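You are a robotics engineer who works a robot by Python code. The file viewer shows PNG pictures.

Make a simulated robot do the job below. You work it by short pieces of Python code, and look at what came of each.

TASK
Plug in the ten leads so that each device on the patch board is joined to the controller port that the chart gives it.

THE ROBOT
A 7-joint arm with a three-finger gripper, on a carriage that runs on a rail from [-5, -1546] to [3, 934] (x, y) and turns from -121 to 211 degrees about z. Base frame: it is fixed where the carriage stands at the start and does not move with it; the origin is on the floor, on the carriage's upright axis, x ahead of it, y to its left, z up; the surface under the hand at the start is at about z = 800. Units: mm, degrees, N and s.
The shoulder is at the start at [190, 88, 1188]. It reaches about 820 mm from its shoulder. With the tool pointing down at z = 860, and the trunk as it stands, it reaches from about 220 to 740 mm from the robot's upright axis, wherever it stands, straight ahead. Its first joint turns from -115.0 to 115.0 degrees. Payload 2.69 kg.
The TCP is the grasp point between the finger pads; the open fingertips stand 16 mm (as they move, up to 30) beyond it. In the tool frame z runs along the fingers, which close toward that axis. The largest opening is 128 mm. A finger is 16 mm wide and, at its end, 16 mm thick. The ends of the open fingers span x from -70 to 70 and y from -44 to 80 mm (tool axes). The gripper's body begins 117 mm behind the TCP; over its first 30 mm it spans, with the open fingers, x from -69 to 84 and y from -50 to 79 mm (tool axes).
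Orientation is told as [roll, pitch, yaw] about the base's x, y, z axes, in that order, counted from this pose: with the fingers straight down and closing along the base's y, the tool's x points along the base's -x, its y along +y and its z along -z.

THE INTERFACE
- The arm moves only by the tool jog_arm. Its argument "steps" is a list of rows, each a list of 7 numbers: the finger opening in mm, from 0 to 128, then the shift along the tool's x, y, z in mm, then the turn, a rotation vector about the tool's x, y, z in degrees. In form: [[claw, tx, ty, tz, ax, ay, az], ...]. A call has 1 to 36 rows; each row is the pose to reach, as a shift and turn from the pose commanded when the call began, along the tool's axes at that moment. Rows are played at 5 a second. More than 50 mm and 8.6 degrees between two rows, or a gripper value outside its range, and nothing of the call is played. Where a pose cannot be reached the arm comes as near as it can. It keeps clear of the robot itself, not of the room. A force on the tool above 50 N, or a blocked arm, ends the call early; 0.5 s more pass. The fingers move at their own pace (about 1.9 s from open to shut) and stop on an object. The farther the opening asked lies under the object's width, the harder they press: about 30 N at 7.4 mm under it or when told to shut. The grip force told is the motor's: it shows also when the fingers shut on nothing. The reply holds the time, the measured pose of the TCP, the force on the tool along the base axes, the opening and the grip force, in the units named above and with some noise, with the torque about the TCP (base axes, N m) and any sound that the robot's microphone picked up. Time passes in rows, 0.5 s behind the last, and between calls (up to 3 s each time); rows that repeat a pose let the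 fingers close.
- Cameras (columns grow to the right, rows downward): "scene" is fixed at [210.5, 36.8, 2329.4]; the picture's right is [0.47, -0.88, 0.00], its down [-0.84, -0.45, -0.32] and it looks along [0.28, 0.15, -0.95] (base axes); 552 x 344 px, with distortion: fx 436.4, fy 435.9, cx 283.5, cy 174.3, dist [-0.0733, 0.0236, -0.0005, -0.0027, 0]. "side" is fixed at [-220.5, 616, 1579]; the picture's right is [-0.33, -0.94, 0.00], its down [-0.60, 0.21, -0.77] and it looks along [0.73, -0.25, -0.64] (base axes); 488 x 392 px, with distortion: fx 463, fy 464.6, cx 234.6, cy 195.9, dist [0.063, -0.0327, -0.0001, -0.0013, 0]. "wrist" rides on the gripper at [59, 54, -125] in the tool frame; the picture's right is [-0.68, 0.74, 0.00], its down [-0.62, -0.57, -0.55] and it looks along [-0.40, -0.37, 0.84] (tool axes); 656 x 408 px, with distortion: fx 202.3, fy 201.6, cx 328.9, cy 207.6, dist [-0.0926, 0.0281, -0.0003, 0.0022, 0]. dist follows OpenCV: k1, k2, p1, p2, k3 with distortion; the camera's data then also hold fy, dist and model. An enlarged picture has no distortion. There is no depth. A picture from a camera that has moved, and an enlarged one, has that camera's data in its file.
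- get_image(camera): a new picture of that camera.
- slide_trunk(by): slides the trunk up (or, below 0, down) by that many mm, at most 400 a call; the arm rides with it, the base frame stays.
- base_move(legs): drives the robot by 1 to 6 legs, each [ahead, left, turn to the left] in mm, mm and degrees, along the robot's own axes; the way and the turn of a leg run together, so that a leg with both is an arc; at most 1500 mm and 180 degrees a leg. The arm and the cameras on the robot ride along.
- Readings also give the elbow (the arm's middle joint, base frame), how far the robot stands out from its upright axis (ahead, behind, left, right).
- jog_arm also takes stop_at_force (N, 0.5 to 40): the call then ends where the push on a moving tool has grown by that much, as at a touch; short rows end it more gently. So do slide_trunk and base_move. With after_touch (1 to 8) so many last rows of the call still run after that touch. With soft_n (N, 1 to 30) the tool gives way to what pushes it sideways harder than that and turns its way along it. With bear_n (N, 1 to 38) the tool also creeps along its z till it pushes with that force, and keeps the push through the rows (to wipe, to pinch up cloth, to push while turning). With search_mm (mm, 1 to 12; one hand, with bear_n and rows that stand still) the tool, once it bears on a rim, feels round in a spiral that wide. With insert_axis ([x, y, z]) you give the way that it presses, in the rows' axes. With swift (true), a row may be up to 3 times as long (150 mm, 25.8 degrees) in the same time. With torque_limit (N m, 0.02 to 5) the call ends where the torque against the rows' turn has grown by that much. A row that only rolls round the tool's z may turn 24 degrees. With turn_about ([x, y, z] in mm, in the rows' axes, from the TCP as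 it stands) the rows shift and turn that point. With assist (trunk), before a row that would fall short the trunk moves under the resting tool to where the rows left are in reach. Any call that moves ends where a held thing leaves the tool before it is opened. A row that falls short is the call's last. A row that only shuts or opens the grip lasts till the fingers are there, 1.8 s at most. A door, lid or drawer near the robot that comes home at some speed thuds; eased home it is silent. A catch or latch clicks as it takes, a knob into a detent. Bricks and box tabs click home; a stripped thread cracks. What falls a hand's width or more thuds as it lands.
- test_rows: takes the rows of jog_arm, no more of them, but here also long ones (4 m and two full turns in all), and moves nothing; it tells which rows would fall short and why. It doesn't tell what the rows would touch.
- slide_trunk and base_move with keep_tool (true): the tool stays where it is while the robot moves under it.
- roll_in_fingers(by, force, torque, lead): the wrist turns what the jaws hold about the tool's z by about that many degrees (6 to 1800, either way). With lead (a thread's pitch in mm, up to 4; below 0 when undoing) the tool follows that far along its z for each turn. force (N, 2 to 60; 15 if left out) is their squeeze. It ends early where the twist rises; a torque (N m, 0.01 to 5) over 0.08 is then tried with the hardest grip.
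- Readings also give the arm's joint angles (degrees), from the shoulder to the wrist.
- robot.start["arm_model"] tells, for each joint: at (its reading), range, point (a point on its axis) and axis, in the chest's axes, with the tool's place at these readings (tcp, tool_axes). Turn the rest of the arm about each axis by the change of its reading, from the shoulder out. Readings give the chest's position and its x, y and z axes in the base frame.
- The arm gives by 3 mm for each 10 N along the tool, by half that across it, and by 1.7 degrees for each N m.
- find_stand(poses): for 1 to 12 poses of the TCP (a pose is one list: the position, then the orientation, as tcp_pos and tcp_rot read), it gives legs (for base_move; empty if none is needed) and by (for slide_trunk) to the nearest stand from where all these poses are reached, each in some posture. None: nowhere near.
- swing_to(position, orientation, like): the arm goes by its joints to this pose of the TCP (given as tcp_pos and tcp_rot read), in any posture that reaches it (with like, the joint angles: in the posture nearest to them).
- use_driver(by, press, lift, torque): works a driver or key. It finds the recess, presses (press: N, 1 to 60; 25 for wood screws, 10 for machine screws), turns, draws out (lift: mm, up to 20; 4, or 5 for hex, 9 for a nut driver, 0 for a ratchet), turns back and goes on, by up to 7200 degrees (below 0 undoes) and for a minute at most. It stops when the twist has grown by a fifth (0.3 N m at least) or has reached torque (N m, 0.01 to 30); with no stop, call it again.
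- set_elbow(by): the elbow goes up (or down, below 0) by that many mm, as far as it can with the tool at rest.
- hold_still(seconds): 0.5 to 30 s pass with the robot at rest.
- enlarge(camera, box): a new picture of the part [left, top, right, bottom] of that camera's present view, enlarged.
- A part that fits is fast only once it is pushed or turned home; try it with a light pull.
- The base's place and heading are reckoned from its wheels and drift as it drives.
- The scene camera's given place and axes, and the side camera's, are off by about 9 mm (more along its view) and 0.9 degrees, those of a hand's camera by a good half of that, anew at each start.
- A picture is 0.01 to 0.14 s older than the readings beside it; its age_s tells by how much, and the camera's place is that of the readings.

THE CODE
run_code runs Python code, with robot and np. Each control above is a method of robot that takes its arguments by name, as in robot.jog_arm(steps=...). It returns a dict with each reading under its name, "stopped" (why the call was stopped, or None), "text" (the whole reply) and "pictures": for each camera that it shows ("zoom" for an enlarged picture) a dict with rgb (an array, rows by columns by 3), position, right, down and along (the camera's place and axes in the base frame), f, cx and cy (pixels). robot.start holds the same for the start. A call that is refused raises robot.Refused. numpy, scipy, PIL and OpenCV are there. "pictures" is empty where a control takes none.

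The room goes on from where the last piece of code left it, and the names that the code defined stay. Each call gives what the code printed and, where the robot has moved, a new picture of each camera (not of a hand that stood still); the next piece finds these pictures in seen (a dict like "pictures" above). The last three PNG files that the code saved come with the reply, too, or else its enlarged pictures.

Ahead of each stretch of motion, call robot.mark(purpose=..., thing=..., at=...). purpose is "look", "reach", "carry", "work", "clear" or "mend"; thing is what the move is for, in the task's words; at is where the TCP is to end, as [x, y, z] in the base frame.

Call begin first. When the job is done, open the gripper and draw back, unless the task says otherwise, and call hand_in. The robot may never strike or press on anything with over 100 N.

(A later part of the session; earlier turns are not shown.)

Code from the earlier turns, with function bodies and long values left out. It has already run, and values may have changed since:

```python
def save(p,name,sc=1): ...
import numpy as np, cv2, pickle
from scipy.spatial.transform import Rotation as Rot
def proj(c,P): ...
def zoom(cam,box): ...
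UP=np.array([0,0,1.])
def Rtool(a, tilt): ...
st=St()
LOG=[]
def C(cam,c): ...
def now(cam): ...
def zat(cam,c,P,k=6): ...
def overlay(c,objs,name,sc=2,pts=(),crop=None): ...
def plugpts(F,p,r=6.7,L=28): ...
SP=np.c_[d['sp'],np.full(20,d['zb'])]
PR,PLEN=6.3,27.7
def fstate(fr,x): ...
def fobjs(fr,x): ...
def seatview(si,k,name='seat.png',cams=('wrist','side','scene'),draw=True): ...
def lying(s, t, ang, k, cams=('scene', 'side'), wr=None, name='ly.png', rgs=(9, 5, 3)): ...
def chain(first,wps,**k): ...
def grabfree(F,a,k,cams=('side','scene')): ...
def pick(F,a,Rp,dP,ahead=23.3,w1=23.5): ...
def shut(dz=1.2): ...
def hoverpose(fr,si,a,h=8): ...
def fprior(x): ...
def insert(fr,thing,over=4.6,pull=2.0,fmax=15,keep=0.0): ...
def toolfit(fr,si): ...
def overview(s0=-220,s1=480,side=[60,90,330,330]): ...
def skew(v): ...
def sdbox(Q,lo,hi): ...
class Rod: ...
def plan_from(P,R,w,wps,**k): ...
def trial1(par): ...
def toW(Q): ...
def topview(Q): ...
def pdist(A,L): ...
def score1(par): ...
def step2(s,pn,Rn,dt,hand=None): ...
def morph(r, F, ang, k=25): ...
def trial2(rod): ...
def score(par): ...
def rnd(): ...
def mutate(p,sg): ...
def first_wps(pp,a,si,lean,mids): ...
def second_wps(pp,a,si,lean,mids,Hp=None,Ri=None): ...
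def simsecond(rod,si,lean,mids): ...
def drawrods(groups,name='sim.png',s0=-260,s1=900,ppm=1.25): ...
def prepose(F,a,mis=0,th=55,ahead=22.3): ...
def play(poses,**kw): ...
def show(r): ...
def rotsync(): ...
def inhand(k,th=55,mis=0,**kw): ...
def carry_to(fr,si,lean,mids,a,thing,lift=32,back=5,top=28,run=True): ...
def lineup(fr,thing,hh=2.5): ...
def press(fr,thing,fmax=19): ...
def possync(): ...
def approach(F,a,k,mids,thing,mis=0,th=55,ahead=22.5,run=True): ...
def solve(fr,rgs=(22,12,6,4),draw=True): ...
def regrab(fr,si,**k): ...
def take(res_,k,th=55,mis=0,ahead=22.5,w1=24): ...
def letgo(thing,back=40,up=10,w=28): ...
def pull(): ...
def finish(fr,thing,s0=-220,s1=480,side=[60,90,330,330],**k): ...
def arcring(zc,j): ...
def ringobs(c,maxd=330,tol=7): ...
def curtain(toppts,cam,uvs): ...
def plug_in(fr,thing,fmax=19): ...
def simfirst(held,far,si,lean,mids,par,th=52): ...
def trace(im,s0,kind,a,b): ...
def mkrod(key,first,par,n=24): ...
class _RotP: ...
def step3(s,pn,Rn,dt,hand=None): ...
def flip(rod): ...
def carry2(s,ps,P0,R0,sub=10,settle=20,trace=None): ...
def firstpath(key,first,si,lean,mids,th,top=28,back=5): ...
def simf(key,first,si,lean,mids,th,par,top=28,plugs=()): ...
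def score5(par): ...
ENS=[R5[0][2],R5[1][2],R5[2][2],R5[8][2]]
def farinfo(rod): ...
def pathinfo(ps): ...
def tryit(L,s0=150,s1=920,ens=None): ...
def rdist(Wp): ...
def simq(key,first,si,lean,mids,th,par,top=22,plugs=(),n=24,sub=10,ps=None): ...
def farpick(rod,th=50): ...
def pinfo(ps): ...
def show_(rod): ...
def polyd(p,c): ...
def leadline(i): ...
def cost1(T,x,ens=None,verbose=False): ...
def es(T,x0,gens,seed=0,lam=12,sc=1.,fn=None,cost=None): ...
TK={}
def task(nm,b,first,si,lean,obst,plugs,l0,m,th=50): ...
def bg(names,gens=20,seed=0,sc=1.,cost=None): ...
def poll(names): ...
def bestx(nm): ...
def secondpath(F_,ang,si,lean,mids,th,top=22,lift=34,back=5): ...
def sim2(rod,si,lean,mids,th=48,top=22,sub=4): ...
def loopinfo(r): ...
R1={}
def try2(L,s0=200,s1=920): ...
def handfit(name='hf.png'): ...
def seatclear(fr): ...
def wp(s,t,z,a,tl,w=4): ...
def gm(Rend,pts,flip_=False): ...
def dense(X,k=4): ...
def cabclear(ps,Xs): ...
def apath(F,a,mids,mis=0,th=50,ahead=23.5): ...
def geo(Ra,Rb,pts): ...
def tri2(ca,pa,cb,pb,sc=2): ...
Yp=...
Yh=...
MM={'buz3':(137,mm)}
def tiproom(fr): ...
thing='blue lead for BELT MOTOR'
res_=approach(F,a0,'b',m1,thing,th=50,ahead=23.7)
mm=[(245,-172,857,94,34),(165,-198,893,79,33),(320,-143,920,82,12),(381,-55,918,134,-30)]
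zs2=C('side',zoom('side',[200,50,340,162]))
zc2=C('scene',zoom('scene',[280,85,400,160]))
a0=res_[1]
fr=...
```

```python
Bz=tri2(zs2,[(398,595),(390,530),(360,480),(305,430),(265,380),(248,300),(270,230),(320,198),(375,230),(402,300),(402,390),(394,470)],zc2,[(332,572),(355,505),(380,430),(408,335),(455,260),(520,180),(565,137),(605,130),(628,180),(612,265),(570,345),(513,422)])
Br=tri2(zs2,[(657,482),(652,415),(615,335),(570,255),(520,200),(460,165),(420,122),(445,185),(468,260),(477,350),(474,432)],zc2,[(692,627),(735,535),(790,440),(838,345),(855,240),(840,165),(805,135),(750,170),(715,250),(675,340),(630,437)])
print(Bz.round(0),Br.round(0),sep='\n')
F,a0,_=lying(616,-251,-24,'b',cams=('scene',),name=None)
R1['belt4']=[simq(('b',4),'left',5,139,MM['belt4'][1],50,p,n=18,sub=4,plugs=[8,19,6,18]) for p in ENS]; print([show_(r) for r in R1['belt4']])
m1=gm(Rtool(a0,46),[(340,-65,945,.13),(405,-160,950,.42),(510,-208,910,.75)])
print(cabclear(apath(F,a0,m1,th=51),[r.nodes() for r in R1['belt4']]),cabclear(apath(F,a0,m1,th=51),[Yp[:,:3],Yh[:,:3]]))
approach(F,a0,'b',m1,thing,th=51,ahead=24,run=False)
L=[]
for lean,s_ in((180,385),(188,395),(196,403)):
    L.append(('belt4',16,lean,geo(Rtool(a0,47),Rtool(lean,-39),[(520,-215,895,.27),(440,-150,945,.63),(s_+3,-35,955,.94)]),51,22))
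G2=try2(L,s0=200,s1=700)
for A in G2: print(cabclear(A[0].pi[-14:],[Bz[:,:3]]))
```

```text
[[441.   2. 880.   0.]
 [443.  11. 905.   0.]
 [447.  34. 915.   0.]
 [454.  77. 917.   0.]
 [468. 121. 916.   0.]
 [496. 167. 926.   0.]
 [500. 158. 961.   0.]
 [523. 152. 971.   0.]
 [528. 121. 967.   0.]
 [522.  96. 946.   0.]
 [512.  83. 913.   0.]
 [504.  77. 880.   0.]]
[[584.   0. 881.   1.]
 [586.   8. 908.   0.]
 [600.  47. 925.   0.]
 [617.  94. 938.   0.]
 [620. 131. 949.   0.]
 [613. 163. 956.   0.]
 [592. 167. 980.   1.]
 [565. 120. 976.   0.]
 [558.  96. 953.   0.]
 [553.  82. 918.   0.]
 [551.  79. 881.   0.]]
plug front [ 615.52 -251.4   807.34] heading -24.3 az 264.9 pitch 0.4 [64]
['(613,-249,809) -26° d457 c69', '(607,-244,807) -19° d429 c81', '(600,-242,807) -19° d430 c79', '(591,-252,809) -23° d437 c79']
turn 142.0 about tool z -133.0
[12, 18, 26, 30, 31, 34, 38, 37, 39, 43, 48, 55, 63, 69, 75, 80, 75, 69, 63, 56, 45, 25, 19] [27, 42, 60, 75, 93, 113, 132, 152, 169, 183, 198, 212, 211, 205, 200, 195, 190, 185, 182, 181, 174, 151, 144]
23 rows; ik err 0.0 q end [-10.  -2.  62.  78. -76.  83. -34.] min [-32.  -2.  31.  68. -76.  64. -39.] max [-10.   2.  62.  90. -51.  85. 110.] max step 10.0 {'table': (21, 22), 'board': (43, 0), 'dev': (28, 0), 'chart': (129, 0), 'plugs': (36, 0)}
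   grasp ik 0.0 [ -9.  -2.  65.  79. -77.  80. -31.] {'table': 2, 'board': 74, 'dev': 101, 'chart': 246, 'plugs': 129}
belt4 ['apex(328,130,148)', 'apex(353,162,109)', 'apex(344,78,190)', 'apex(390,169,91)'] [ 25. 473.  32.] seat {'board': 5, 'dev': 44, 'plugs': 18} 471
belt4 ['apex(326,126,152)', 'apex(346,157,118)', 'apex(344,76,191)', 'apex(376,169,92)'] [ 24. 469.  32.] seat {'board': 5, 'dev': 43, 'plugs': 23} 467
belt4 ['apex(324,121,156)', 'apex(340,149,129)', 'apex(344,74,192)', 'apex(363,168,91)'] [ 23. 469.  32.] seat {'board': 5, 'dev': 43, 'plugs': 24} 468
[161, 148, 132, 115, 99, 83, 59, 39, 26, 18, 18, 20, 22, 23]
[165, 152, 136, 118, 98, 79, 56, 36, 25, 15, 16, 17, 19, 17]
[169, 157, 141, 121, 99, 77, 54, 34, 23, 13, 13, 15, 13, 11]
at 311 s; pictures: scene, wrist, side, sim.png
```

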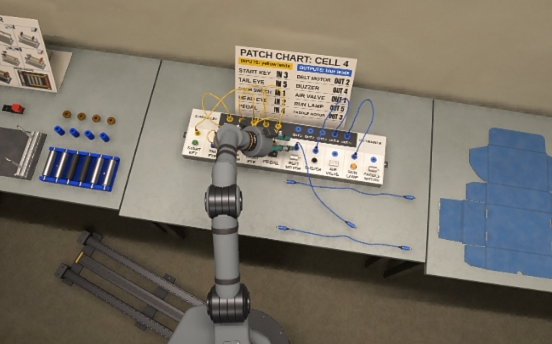

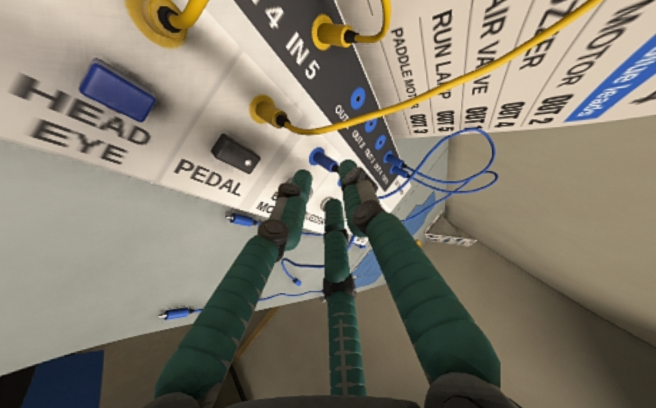

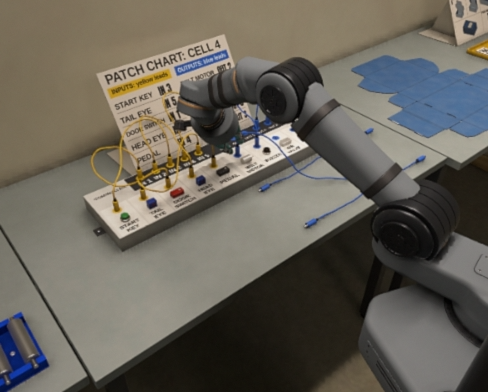

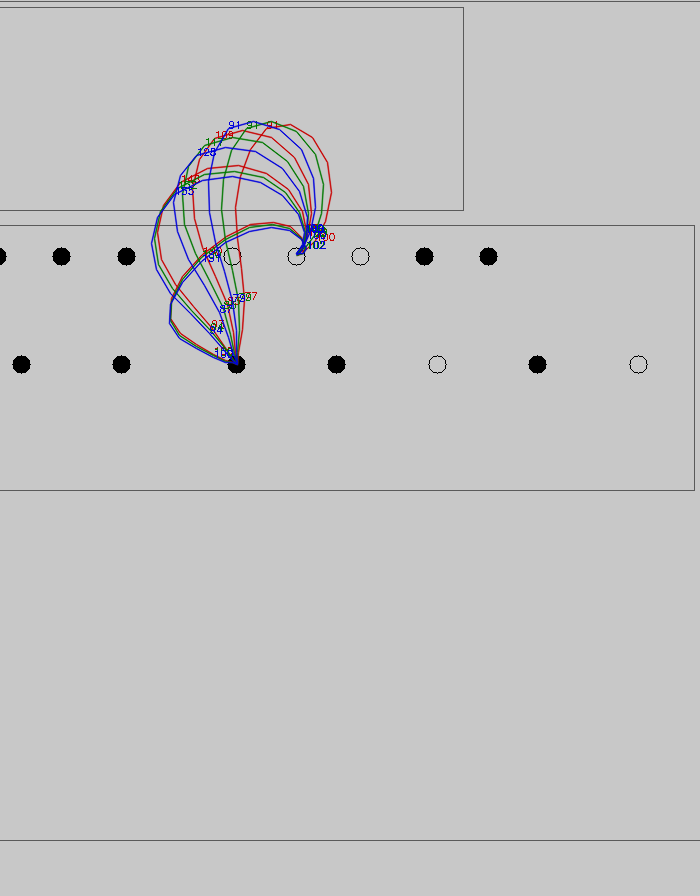

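```python
res_=approach(F,a0,'b',m1,thing,th=51,ahead=24)
```

```text
23 rows; ik err 0.0 q end [-10.  -2.  62.  78. -76.  83. -34.] min [-32.  -2.  31.  68. -76.  64. -39.] max [-10.   2.  62.  90. -51.  85. 110.] max step 10.0 {'table': (21, 22), 'board': (43, 0), 'dev': (28, 0), 'chart': (129, 0), 'plugs': (36, 0)}
   grasp ik 0.0 [ -9.  -2.  65.  79. -77.  80. -31.] {'table': 2, 'board': 74, 'dev': 101, 'chart': 246, 'plugs': 129}
t 315.7 stop - P [630.7, -9.2, 855.3] F [-0.3, 0.6, -1.0] w 27.8 g 0.1 q [-9.8, -2.4, 62.2, 78.4, -76.1, 83.5, -33.9] chest [-0.3, 85.6, 1085.2] []
    err [ 0.43 -0.65  2.67] [-0.17 -0.15 -0.33]
plug [ 615.36 -251.28  806.8 ] moved [ 0.06  0.19 -0.54] az 264.9 pitch 0.3 tool-cmd [0.01 2.15 2.69] [-0.12 -0.34 -0.28] [57, 25, 34] [126, 56, 39]
at 316 s; pictures: scene, wrist, side, free.png
```

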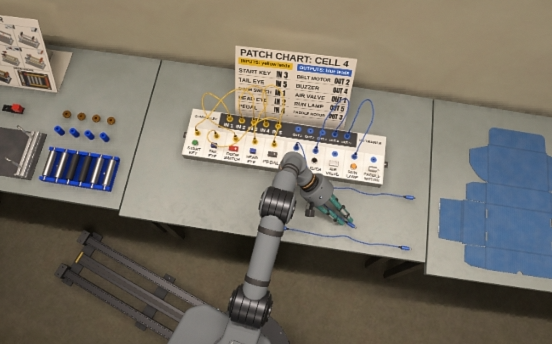

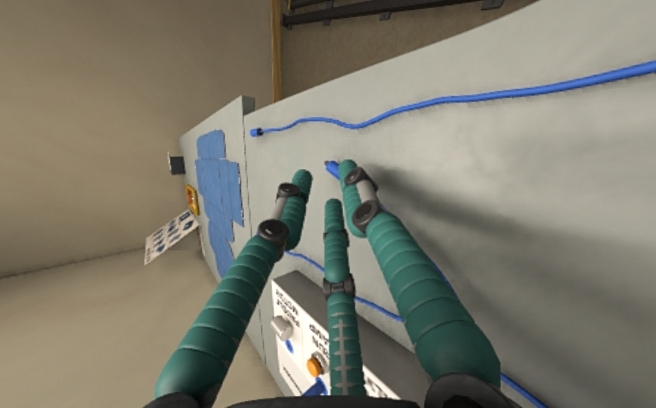

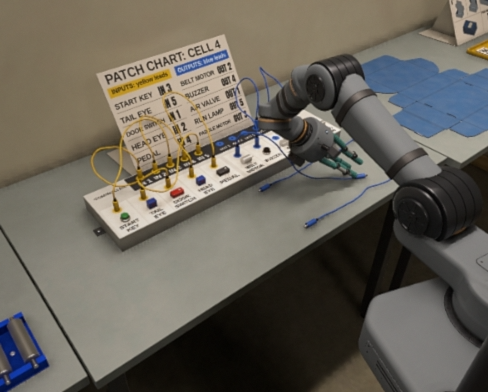

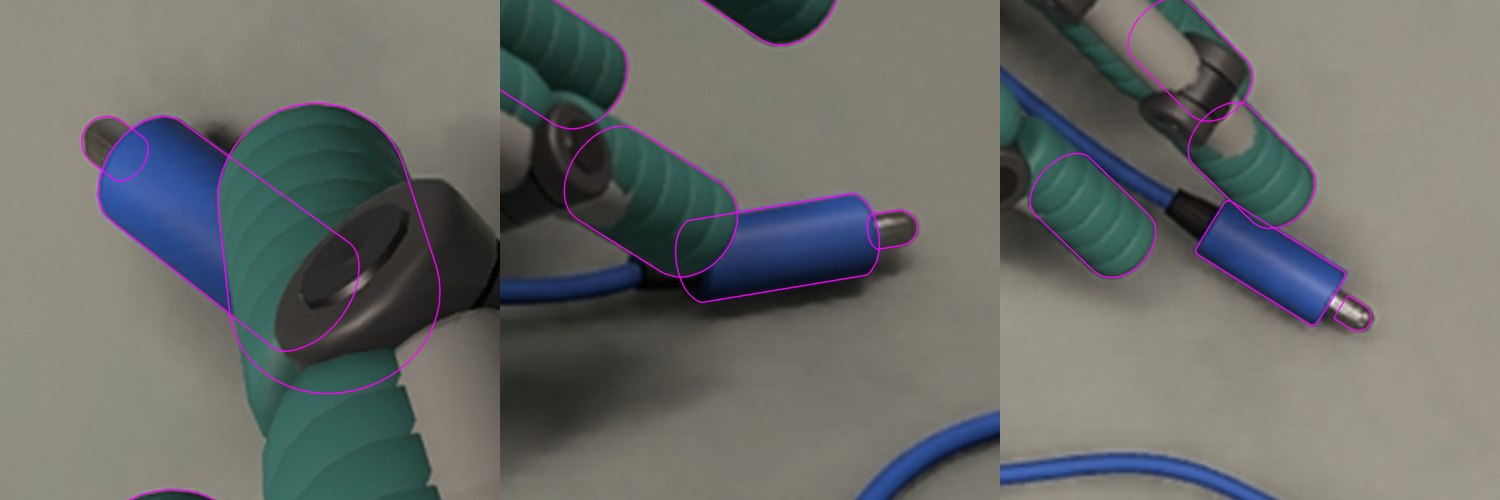

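```python
a0=res_[1]; fr=take(res_,'b',th=51,ahead=24)
if fr:
    fr1=fr; g1=geo(Rtool(a0,48),hoverpose(fr,16,197)[1],[(520,-213,895,.27),(440,-150,943,.63),(405,-35,953,.94)])
    fr=carry_to(fr,16,197,g1,a0,thing,top=22)
    if fr: seatclear(fr); print(tiproom(fr))
```

```text
t 318.0 stop stopped in row 8: the force on the tool changed by as much as was aske P [629.2, -25.0, 833.7] F [-0.1, -0.3, 1.1] w 24.4 g 0.1 q [-8.6, -2.1, 64.9, 78.8, -76.9, 80.1, -30.4] chest [-0.4, 85.6, 1085.1] []
touch at pinch z 809.3, plug axis 806.8
t 319.0 stop - P [629.0, -25.1, 831.8] F [1.3, 0.3, 0.5] w 16.8 g 28.9 q [-8.6, -2.1, 65.1, 78.8, -76.9, 80.0, -30.3] chest [-0.3, 85.6, 1085.2] []
    err [-0.08 -2.81  0.25] [-0.17 -0.15 -0.33]
tool-given [ 0.71  3.19 -0.23  0.03  0.19  0.03] | in hand: side -0.2 up -1.2 ahead 24.5 pitch 3.5 yaw 0.4 dw -1.7 | rings 0 False med res 0.20 [[65, 31], [24, 16], [20, 0]]
20 rows; ik err 0.1 q end [-8. -0. 55. 69. 11. 22.  2.] min [ -9.  -2.  24.  68. -76.  22. -35.] max [-7.  1. 63. 99. 11. 80.  3.] max step 12.0 {'table': (15, 0), 'board': (26, 19), 'dev': (60, 19), 'chart': (52, 19), 'plugs': (34, 19)}
   seated: {'table': 50, 'board': 5, 'dev': 43, 'chart': 42, 'plugs': 24}
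t 323.5 stop - P [846.0, 226.1, 902.7] F [0.4, 0.0, -0.3] w 16.8 g 29.7 q [-7.2, -1.3, 54.7, 69.1, 11.6, 21.6, 2.1] chest [-0.2, 85.6, 1085.2] []
    err [ 0.89 -4.95 -0.5 ] [-0.04 -0.1  -0.23]
tool-given [-2.22  2.53  1.03  0.17 -0.04  0.15] | in hand: side -0.2 up -0.9 ahead 24.1 pitch 3.1 yaw 0.9 dw -2.0 | rings 4 False med res 0.32 [[51, 0], [14, 2], [0, 0]]
tip-socket [-1.3  -2.35  8.95] lean deg [ 0.66 -0.3 ] | tool-cmd [-1.5  -2.08 -0.05] [ 0.14 -0.14 -0.07]
seated {'table': 49.5, 'board': 5.2, 'dev': 45.1, 'chart': 39.7, 'plugs': 25.3} reach [474.]
4.441227960779058
at 323 s; pictures: scene, wrist, side, fit.png
```

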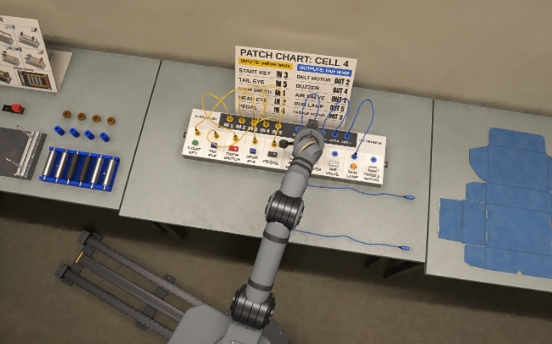

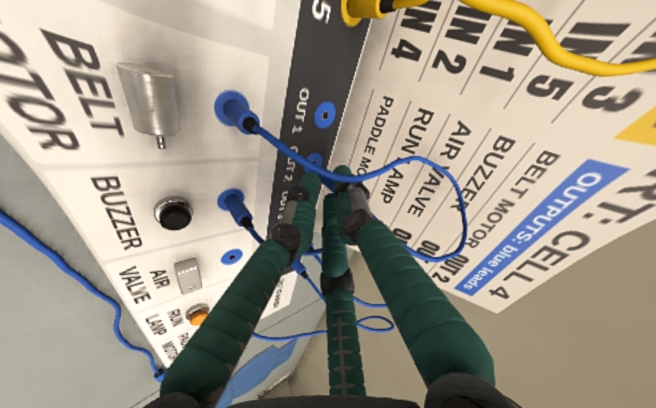

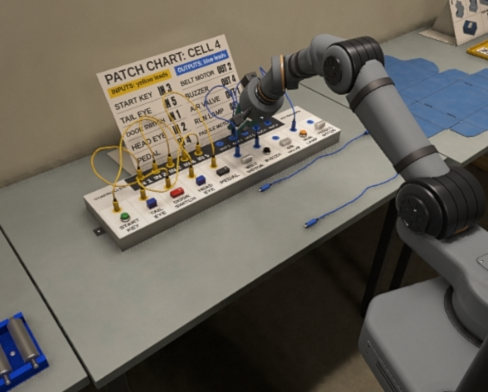

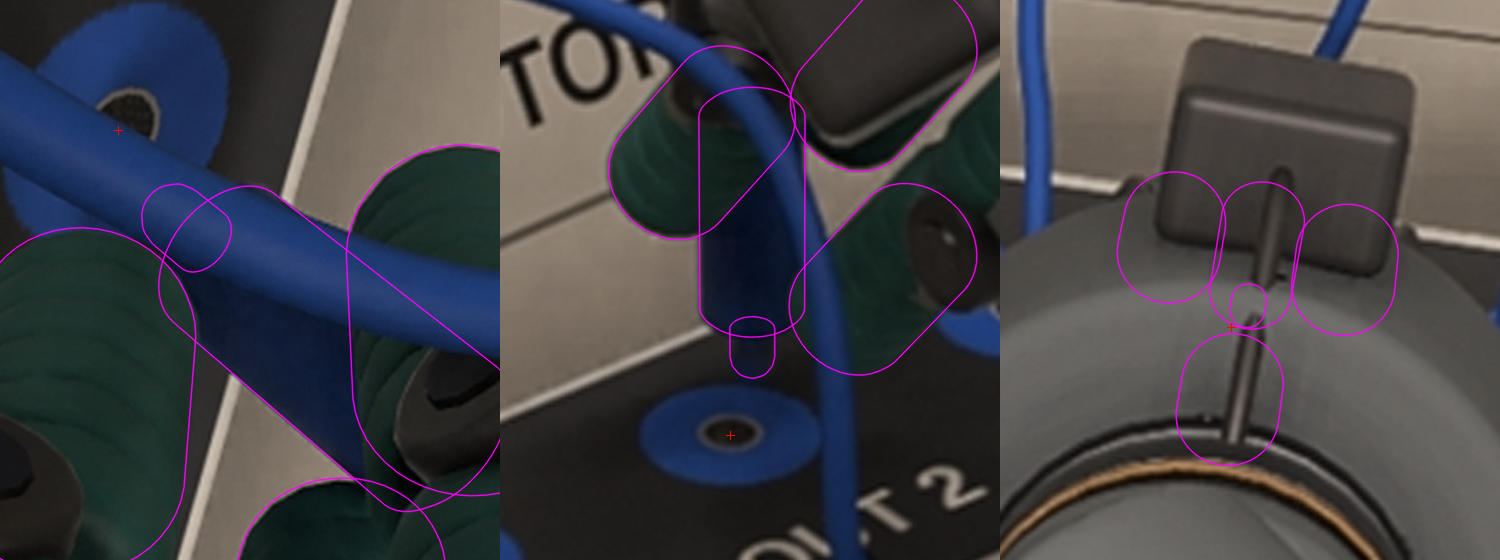

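```python
f2,ok=finish(fr,thing,s0=250,s1=920,side=[150,40,420,260])
```

```text
t 324.1 stop - P [848.2, 228.3, 896.3] F [0.0, 0.2, -0.3] w 16.8 g 29.7 q [-7.5, -0.9, 56.4, 66.5, 10.6, 23.4, 2.3] chest [-0.4, 85.6, 1085.2] []
    err [ 1.23 -4.85 -0.99] [-0.18 -0.07 -0.18]
tool-given [-2.74  2.52  0.59  0.1  -0.01  0.06] | in hand: side -0.1 up -1.2 ahead 24.1 pitch 3.0 yaw 2.2 dw -2.0 | rings 4 False med res 0.26 [[41, 0], [12, 0], [0, 0]]
tip-socket [ 1.33 -1.07  2.62] lean deg [ 0.49 -1.34] | tool-cmd [-0.78 -2.33 -0.24] [-0.04 -0.16 -0.1 ]
t 326.9 stop stopped in row 11: the force on the tool changed by as much as was ask P [847.5, 228.0, 884.6] F [-3.6, -0.8, 6.1] w 16.8 g 30.2 q [-3.6, -5.2, 57.4, 68.7, 19.4, 19.1, -2.9] chest [-1.0, 86.0, 1085.5] ['heard: snap']
    err [ 1.44 -5.07 -0.29] [ 0.39 -1.27 -0.13]
t 328.8 stop - P [846.5, 228.4, 887.3] F [-0.8, -2.0, -8.3] w 16.8 g 29.9 q [-5.8, -2.6, 57.1, 67.2, 14.4, 22.6, -0.1] chest [0.7, 86.7, 1084.1] []
    err [ 0.44 -4.67 -6.39] [-0.19  0.12 -0.15]
5 rings; tool-cmd [-1.35 -2.02 -6.25] pinch over socket [-0.62  0.25 25.95] depth if not slipped 7.1
snap True held False
at 329 s; pictures: scene, wrist, side, fit.png, a.png
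```

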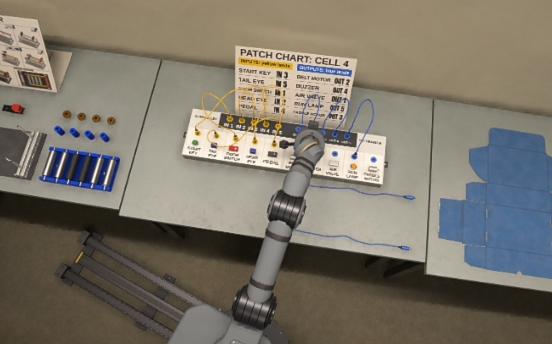

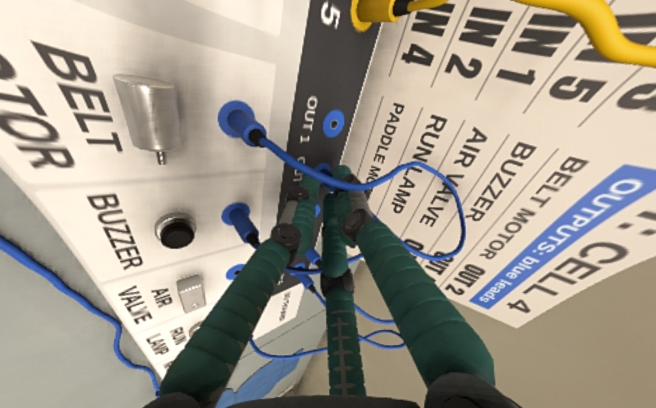

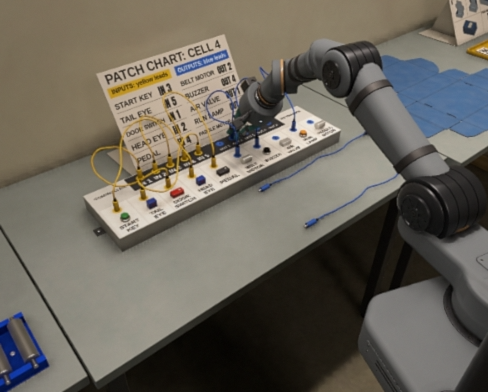

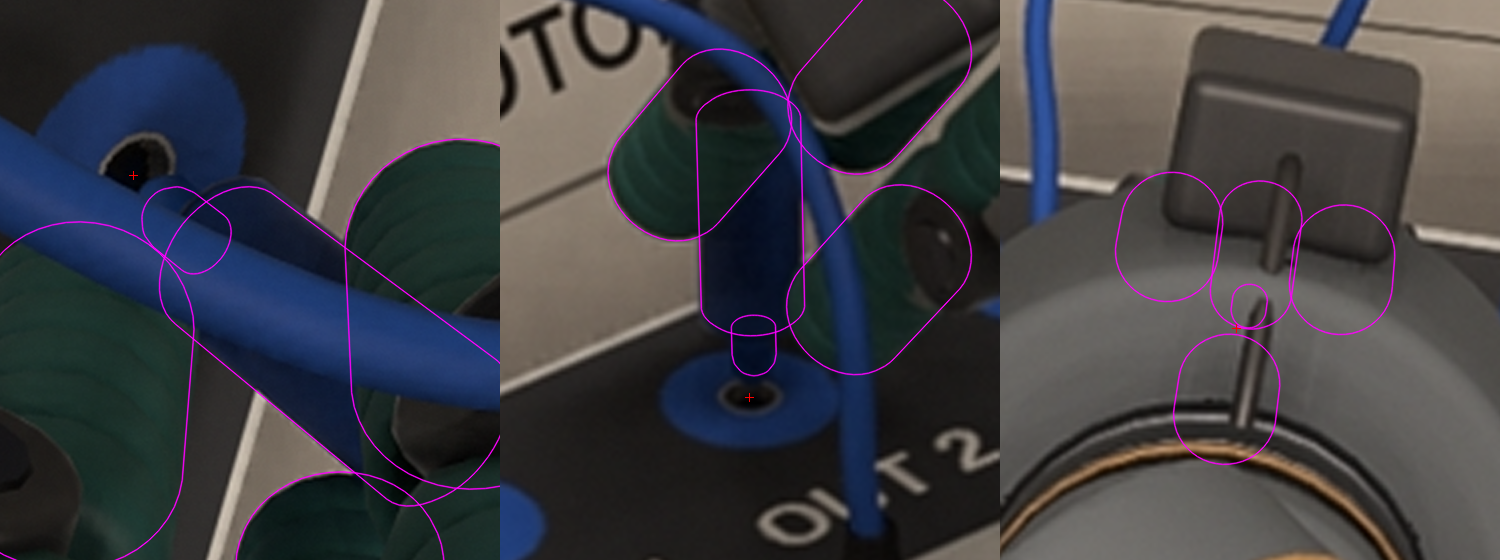

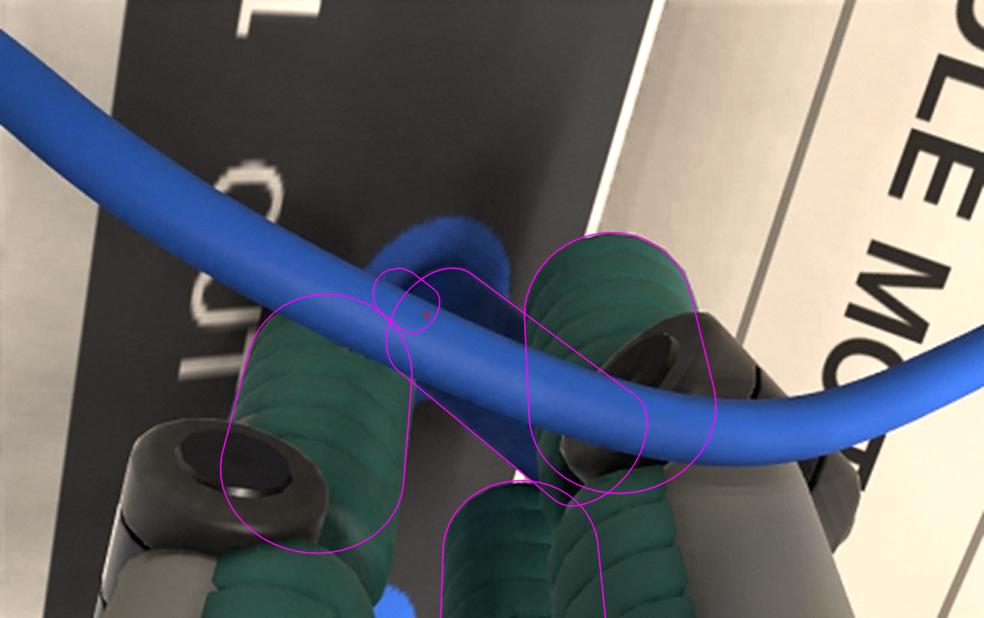

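```python
seatview(16,'b',cams=('wrist','side'))
z=zat('side',now('side'),SP[16]+[0,0,10],k=6); im=z['rgb'].astype(float); im=(255*(im/255)**.5).astype(np.uint8); c=C('side',z); u=proj(c,SP[16])[0].astype(int)
save(im[u[1]-70:u[1]+60,u[0]-60:u[0]+160],'zs.png',5)
```

```text
at 329 s; pictures: seat.png, zs.png
```

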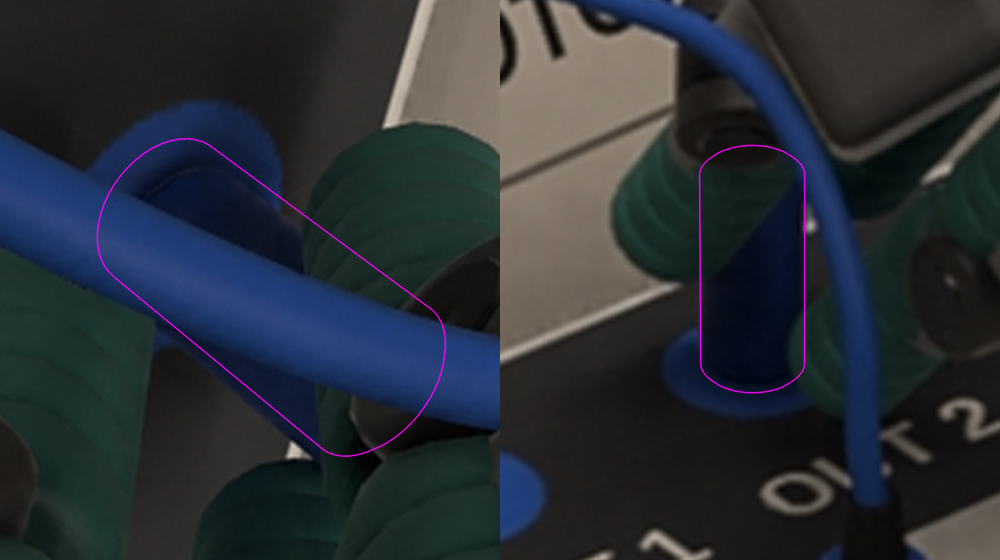

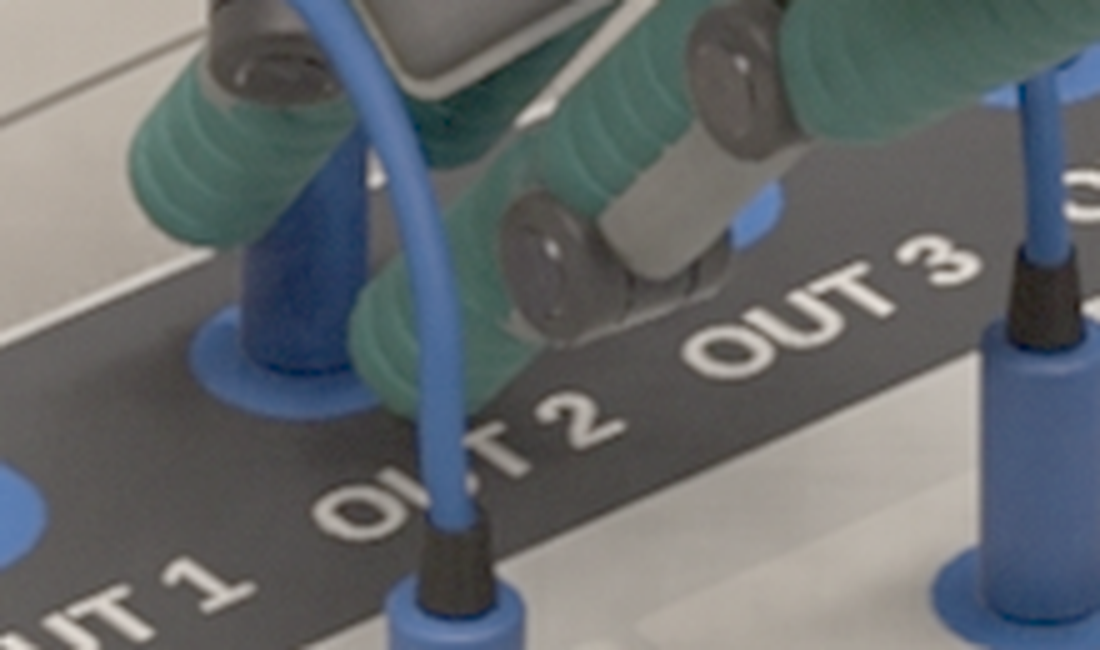

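```python
P0=st.P.copy(); robot.mark(purpose='work',thing=thing,at=[round(float(v),1) for v in P0-[0,0,9]])
r=play([(P0-[0,0,z],st.R,4) for z in np.arange(3,28,3.)],stop_at_force=22)
toolfit(f2,16)
def seatzoom(si,name='zs.png'):
    z=zat('side',now('side'),SP[si]+[0,0,10],k=6); z['rgb']=(255*(z['rgb']/255)**.5).astype(np.uint8); c=C('side',z); u=(proj(c,SP[si])[0]*5).astype(int)
    im=overlay(c,[plugpts(SP[si],-UP,PR,PLEN)],None,sc=5); save(im[max(u[1]-350,0):u[1]+300,max(u[0]-300,0):u[0]+800],name)
seatzoom(16)
```

```text
t 331.1 stop stopped in row 9: the force on the tool changed by as much as was aske P [849.9, 228.5, 884.8] F [-4.5, -3.0, 2.8] w 16.3 g 30.1 q [-4.2, -4.7, 57.7, 68.3, 18.7, 18.7, -2.2] chest [-2.2, 84.0, 1084.8] []
    err [ 3.84 -4.57 -0.28] [ 0.16 -1.61 -0.38]
5 rings; tool-cmd [ 1.31 -1.49  0.31] pinch over socket [ 2.51  0.91 24.65] depth if not slipped 8.4
at 331 s; pictures: scene, wrist, side, a.png, zs.png
```

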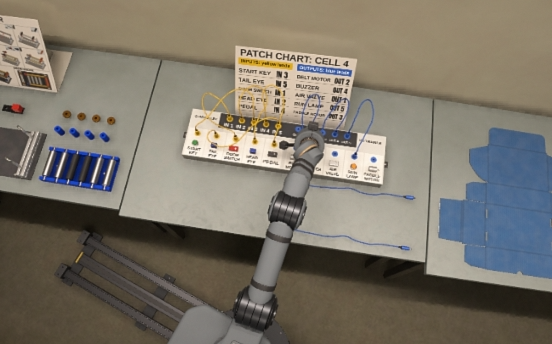

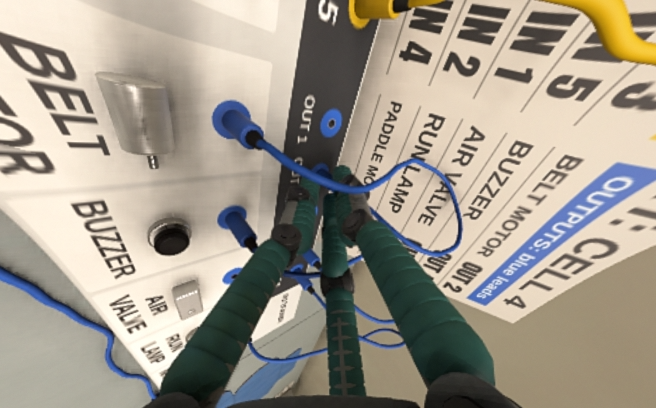

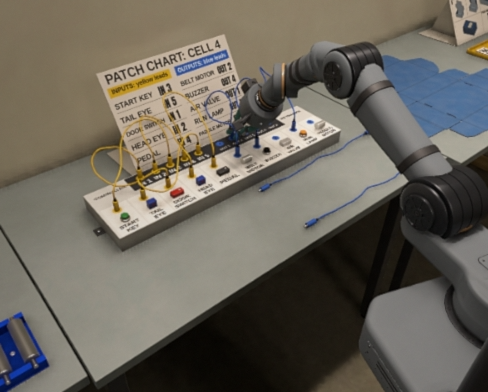

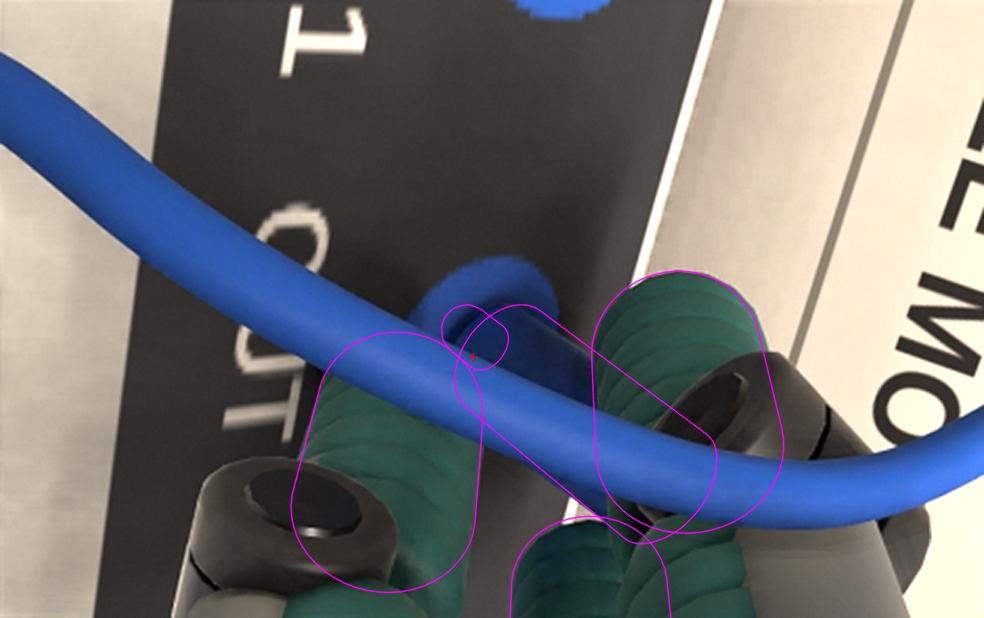

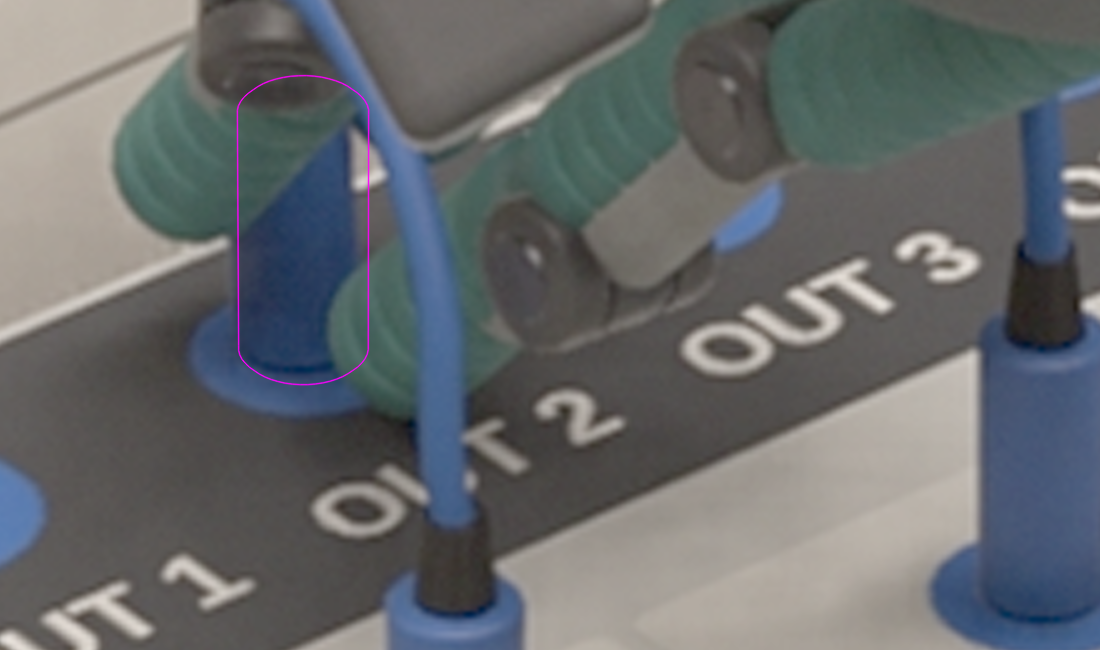

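```python
def seatrow(L,name='zs.png',n=4,draw=True):
    ims=[]
    for si in L:
        zz=[zat('side',now('side'),SP[si]+[0,0,10],k=6) for _ in range(n)]; z=zz[0]; z['rgb']=(255*(np.mean([q['rgb'] for q in zz],0)/255)**.5).astype(np.uint8); c=C('side',z); u=(proj(c,SP[si])[0]*7).astype(int)
        im=overlay(c,[plugpts(SP[si],-UP,PR,PLEN)] if draw else [],None,sc=7); ims.append(im[u[1]-480:u[1]+130,u[0]-180:u[0]+180])
    save(np.hstack(ims),name)
seatrow([16,5,6,8],'zs.png'); seatrow([16,14,13,12],'zs2.png')
```

```text
at 331 s; pictures: zs.png, zs2.png
```

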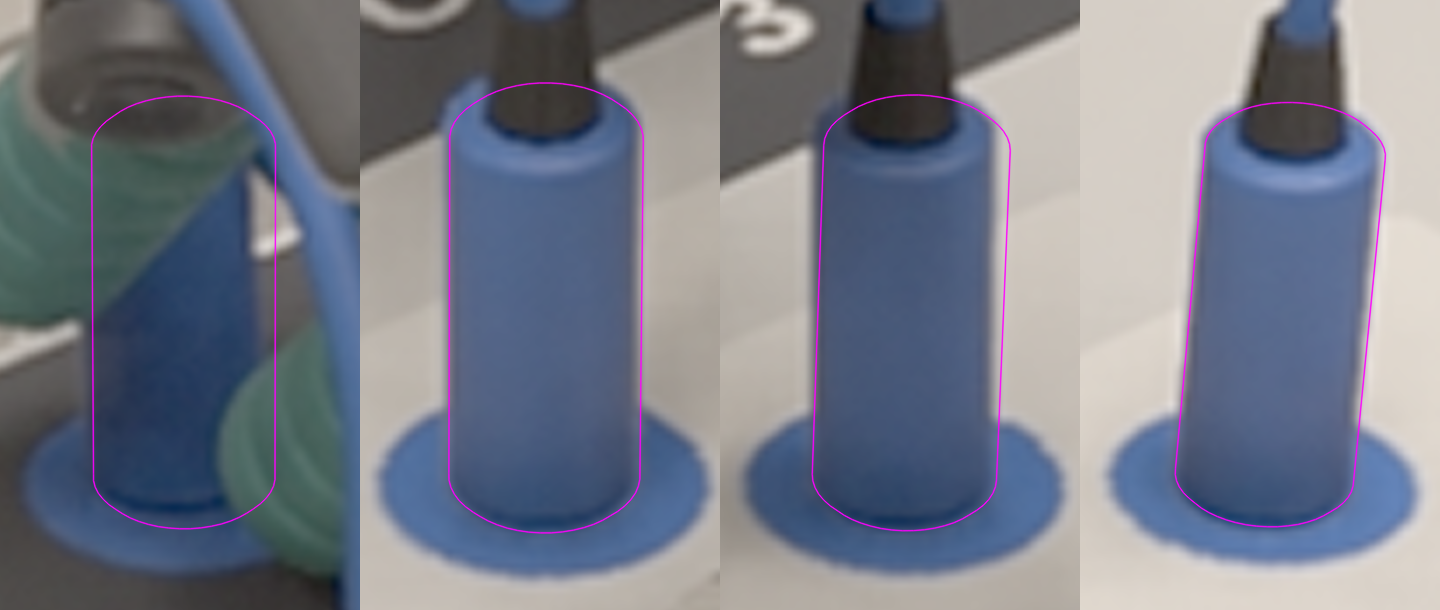

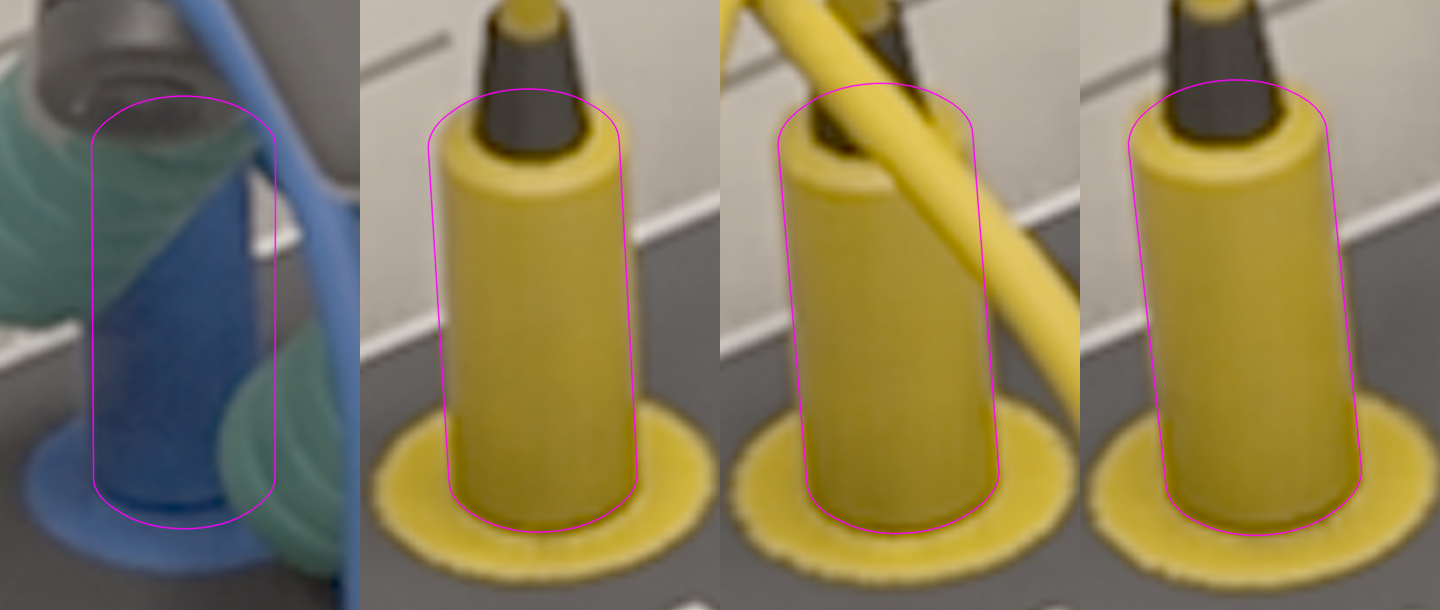

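```python
P0=st.P+[-2.9,-1.0,0]; robot.mark(purpose='mend',thing=thing,at=[round(float(v),1) for v in P0-[0,0,1.3]])
r=play([(P0+[0,0,.5],st.R,4),(P0+[0,0,.3],st.R,4)]+[(P0-[0,0,z],st.R,4) for z in np.arange(2.5,26,2.5)],stop_at_force=23)
toolfit(f2,16); seatrow([16,5,6,8],'zs.png')
```

```text
t 333.6 stop stopped in row 10: the force on the tool changed by as much as was ask P [848.7, 228.8, 883.7] F [-6.0, -0.7, 5.2] w 16.3 g 30.4 q [-1.2, -8.6, 57.4, 70.8, 24.3, 14.4, -4.9] chest [-2.5, 84.0, 1084.8] []
    err [ 5.54 -3.27  0.14] [ 0.49 -3.34 -0.29]
5 rings; tool-cmd [ 4.43 -0.33  1.15] pinch over socket [ 3.14  1.22 24.69] depth if not slipped 8.3
at 334 s; pictures: scene, wrist, side, a.png, zs.png
```

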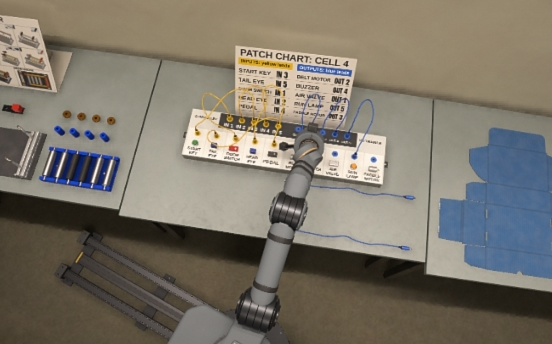

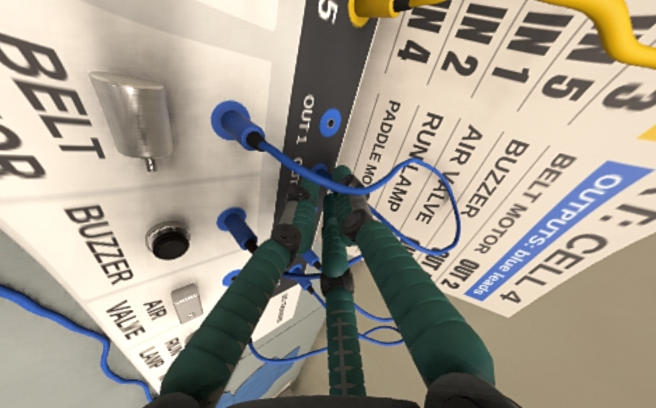

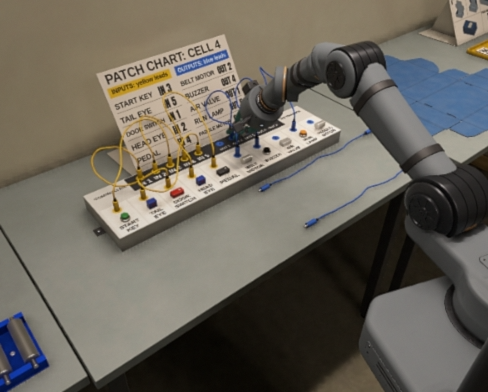

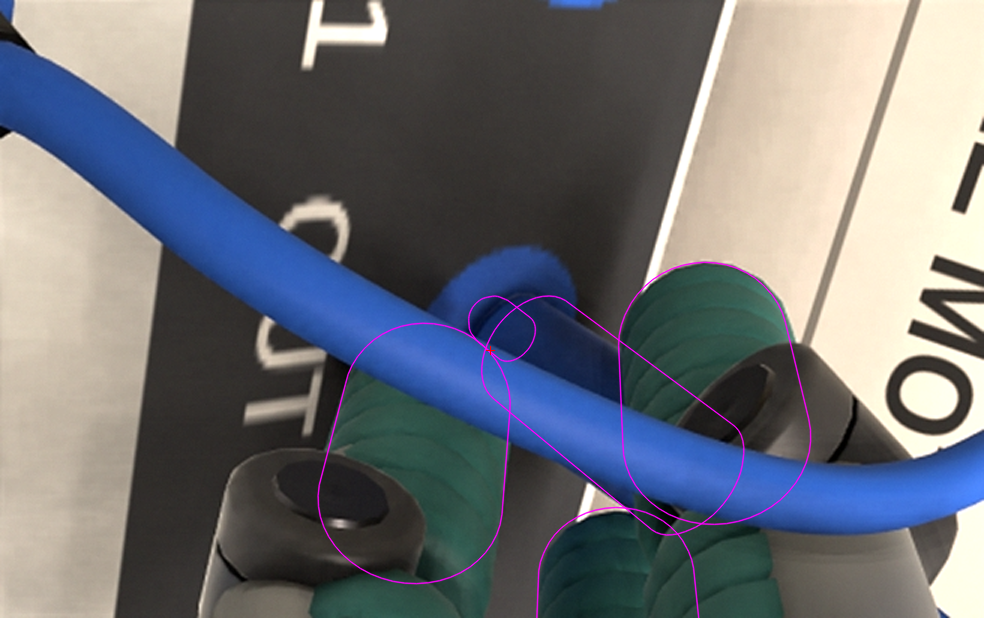

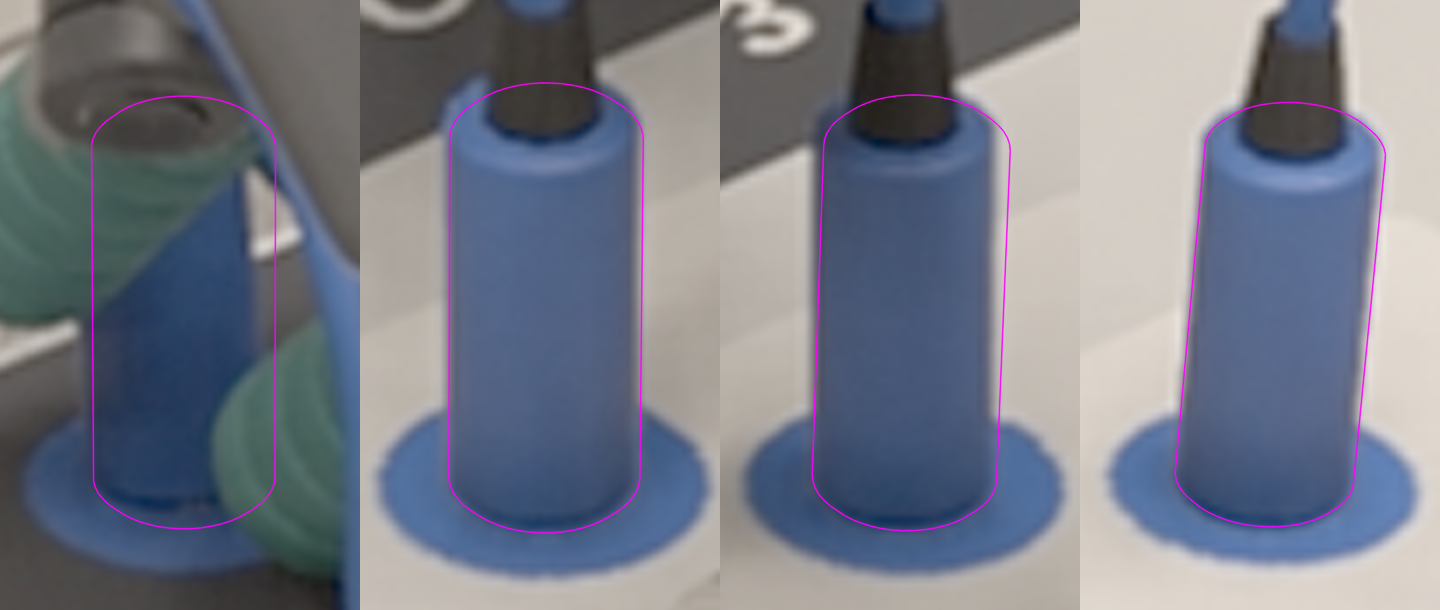

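```python
f3,c3=toolfit(f2,16); P,R,F_,p_,_,_=fstate(f3,f3['x'])
print('finger lowest over board',[round(float(o[:,2].min()-SP[16][2]),1) for k,o in fobjs(f3,f3['x']) if k=='g'],'rot vs cmd',np.degrees(Rot.from_matrix(R@st.R.T).as_rotvec()))
print(st.r['text']); print(LOG[-3]['text'])
```

```text
6 rings; tool-cmd [ 4.46 -0.38  1.08] pinch over socket [ 3.18  1.13 24.61] depth if not slipped 8.4
finger lowest over board [19.2, 18.4, 3.9] rot vs cmd [ 0.65 -3.24 -0.1 ]
time: 333.6
tcp_pos: [848.7, 228.8, 883.7]
tcp_rot: [25.3, -33.7, -21.6]
force: [-6.0, -0.7, 5.2]
wrist_torque: [0.01, 0.09, 0.02]
width: 16.3
grip_force: 30.4
joint angles: [-1.2, -8.6, 57.4, 70.8, 24.3, 14.4, -4.9]
elbow: [473.1, 133.0, 1209.5]
joints allow a turn about the tool's z of: [190.0, -190.0]
trunk travel left (down, up): [-702.0, 288.0]
robot x, y, heading: [-0.1, 86.1, 0.5]
stands out: [885.0, 219.0, 1059.0, 1842.0]
chest position: [-2.5, 84.0, 1084.8]
chest axes: [[1.0, 0.0018, 0.0013], [-0.0018, 1.0, 0.0004], [-0.0013, -0.0004, 1.0]]
stopped in row 10: the force on the tool changed by as much as was asked; the commanded pose now lies on the row's line, as far along as the tool got
time: 328.8
tcp_pos: [846.5, 228.4, 887.3]
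tcp_rot: [23.1, -30.7, -20.3]
force: [-0.8, -2.0, -8.3]
wrist_torque: [-0.1, 0.23, -0.03]
width: 16.8
grip_force: 29.9
joint angles: [-5.8, -2.6, 57.1, 67.2, 14.4, 22.6, -0.1]
elbow: [472.2, 142.4, 1213.6]
joints allow a turn about the tool's z of: [180.0, -190.0]
trunk travel left (down, up): [-702.0, 288.0]
robot x, y, heading: [-0.1, 86.1, 0.5]
stands out: [882.0, 219.0, 1059.0, 1842.0]
chest position: [0.7, 86.7, 1084.1]
chest axes: [[1.0, 0.0019, -0.0011], [-0.0019, 1.0, -0.0001], [0.0011, 0.0001, 1.0]]
at 334 s; pictures: a.png
```

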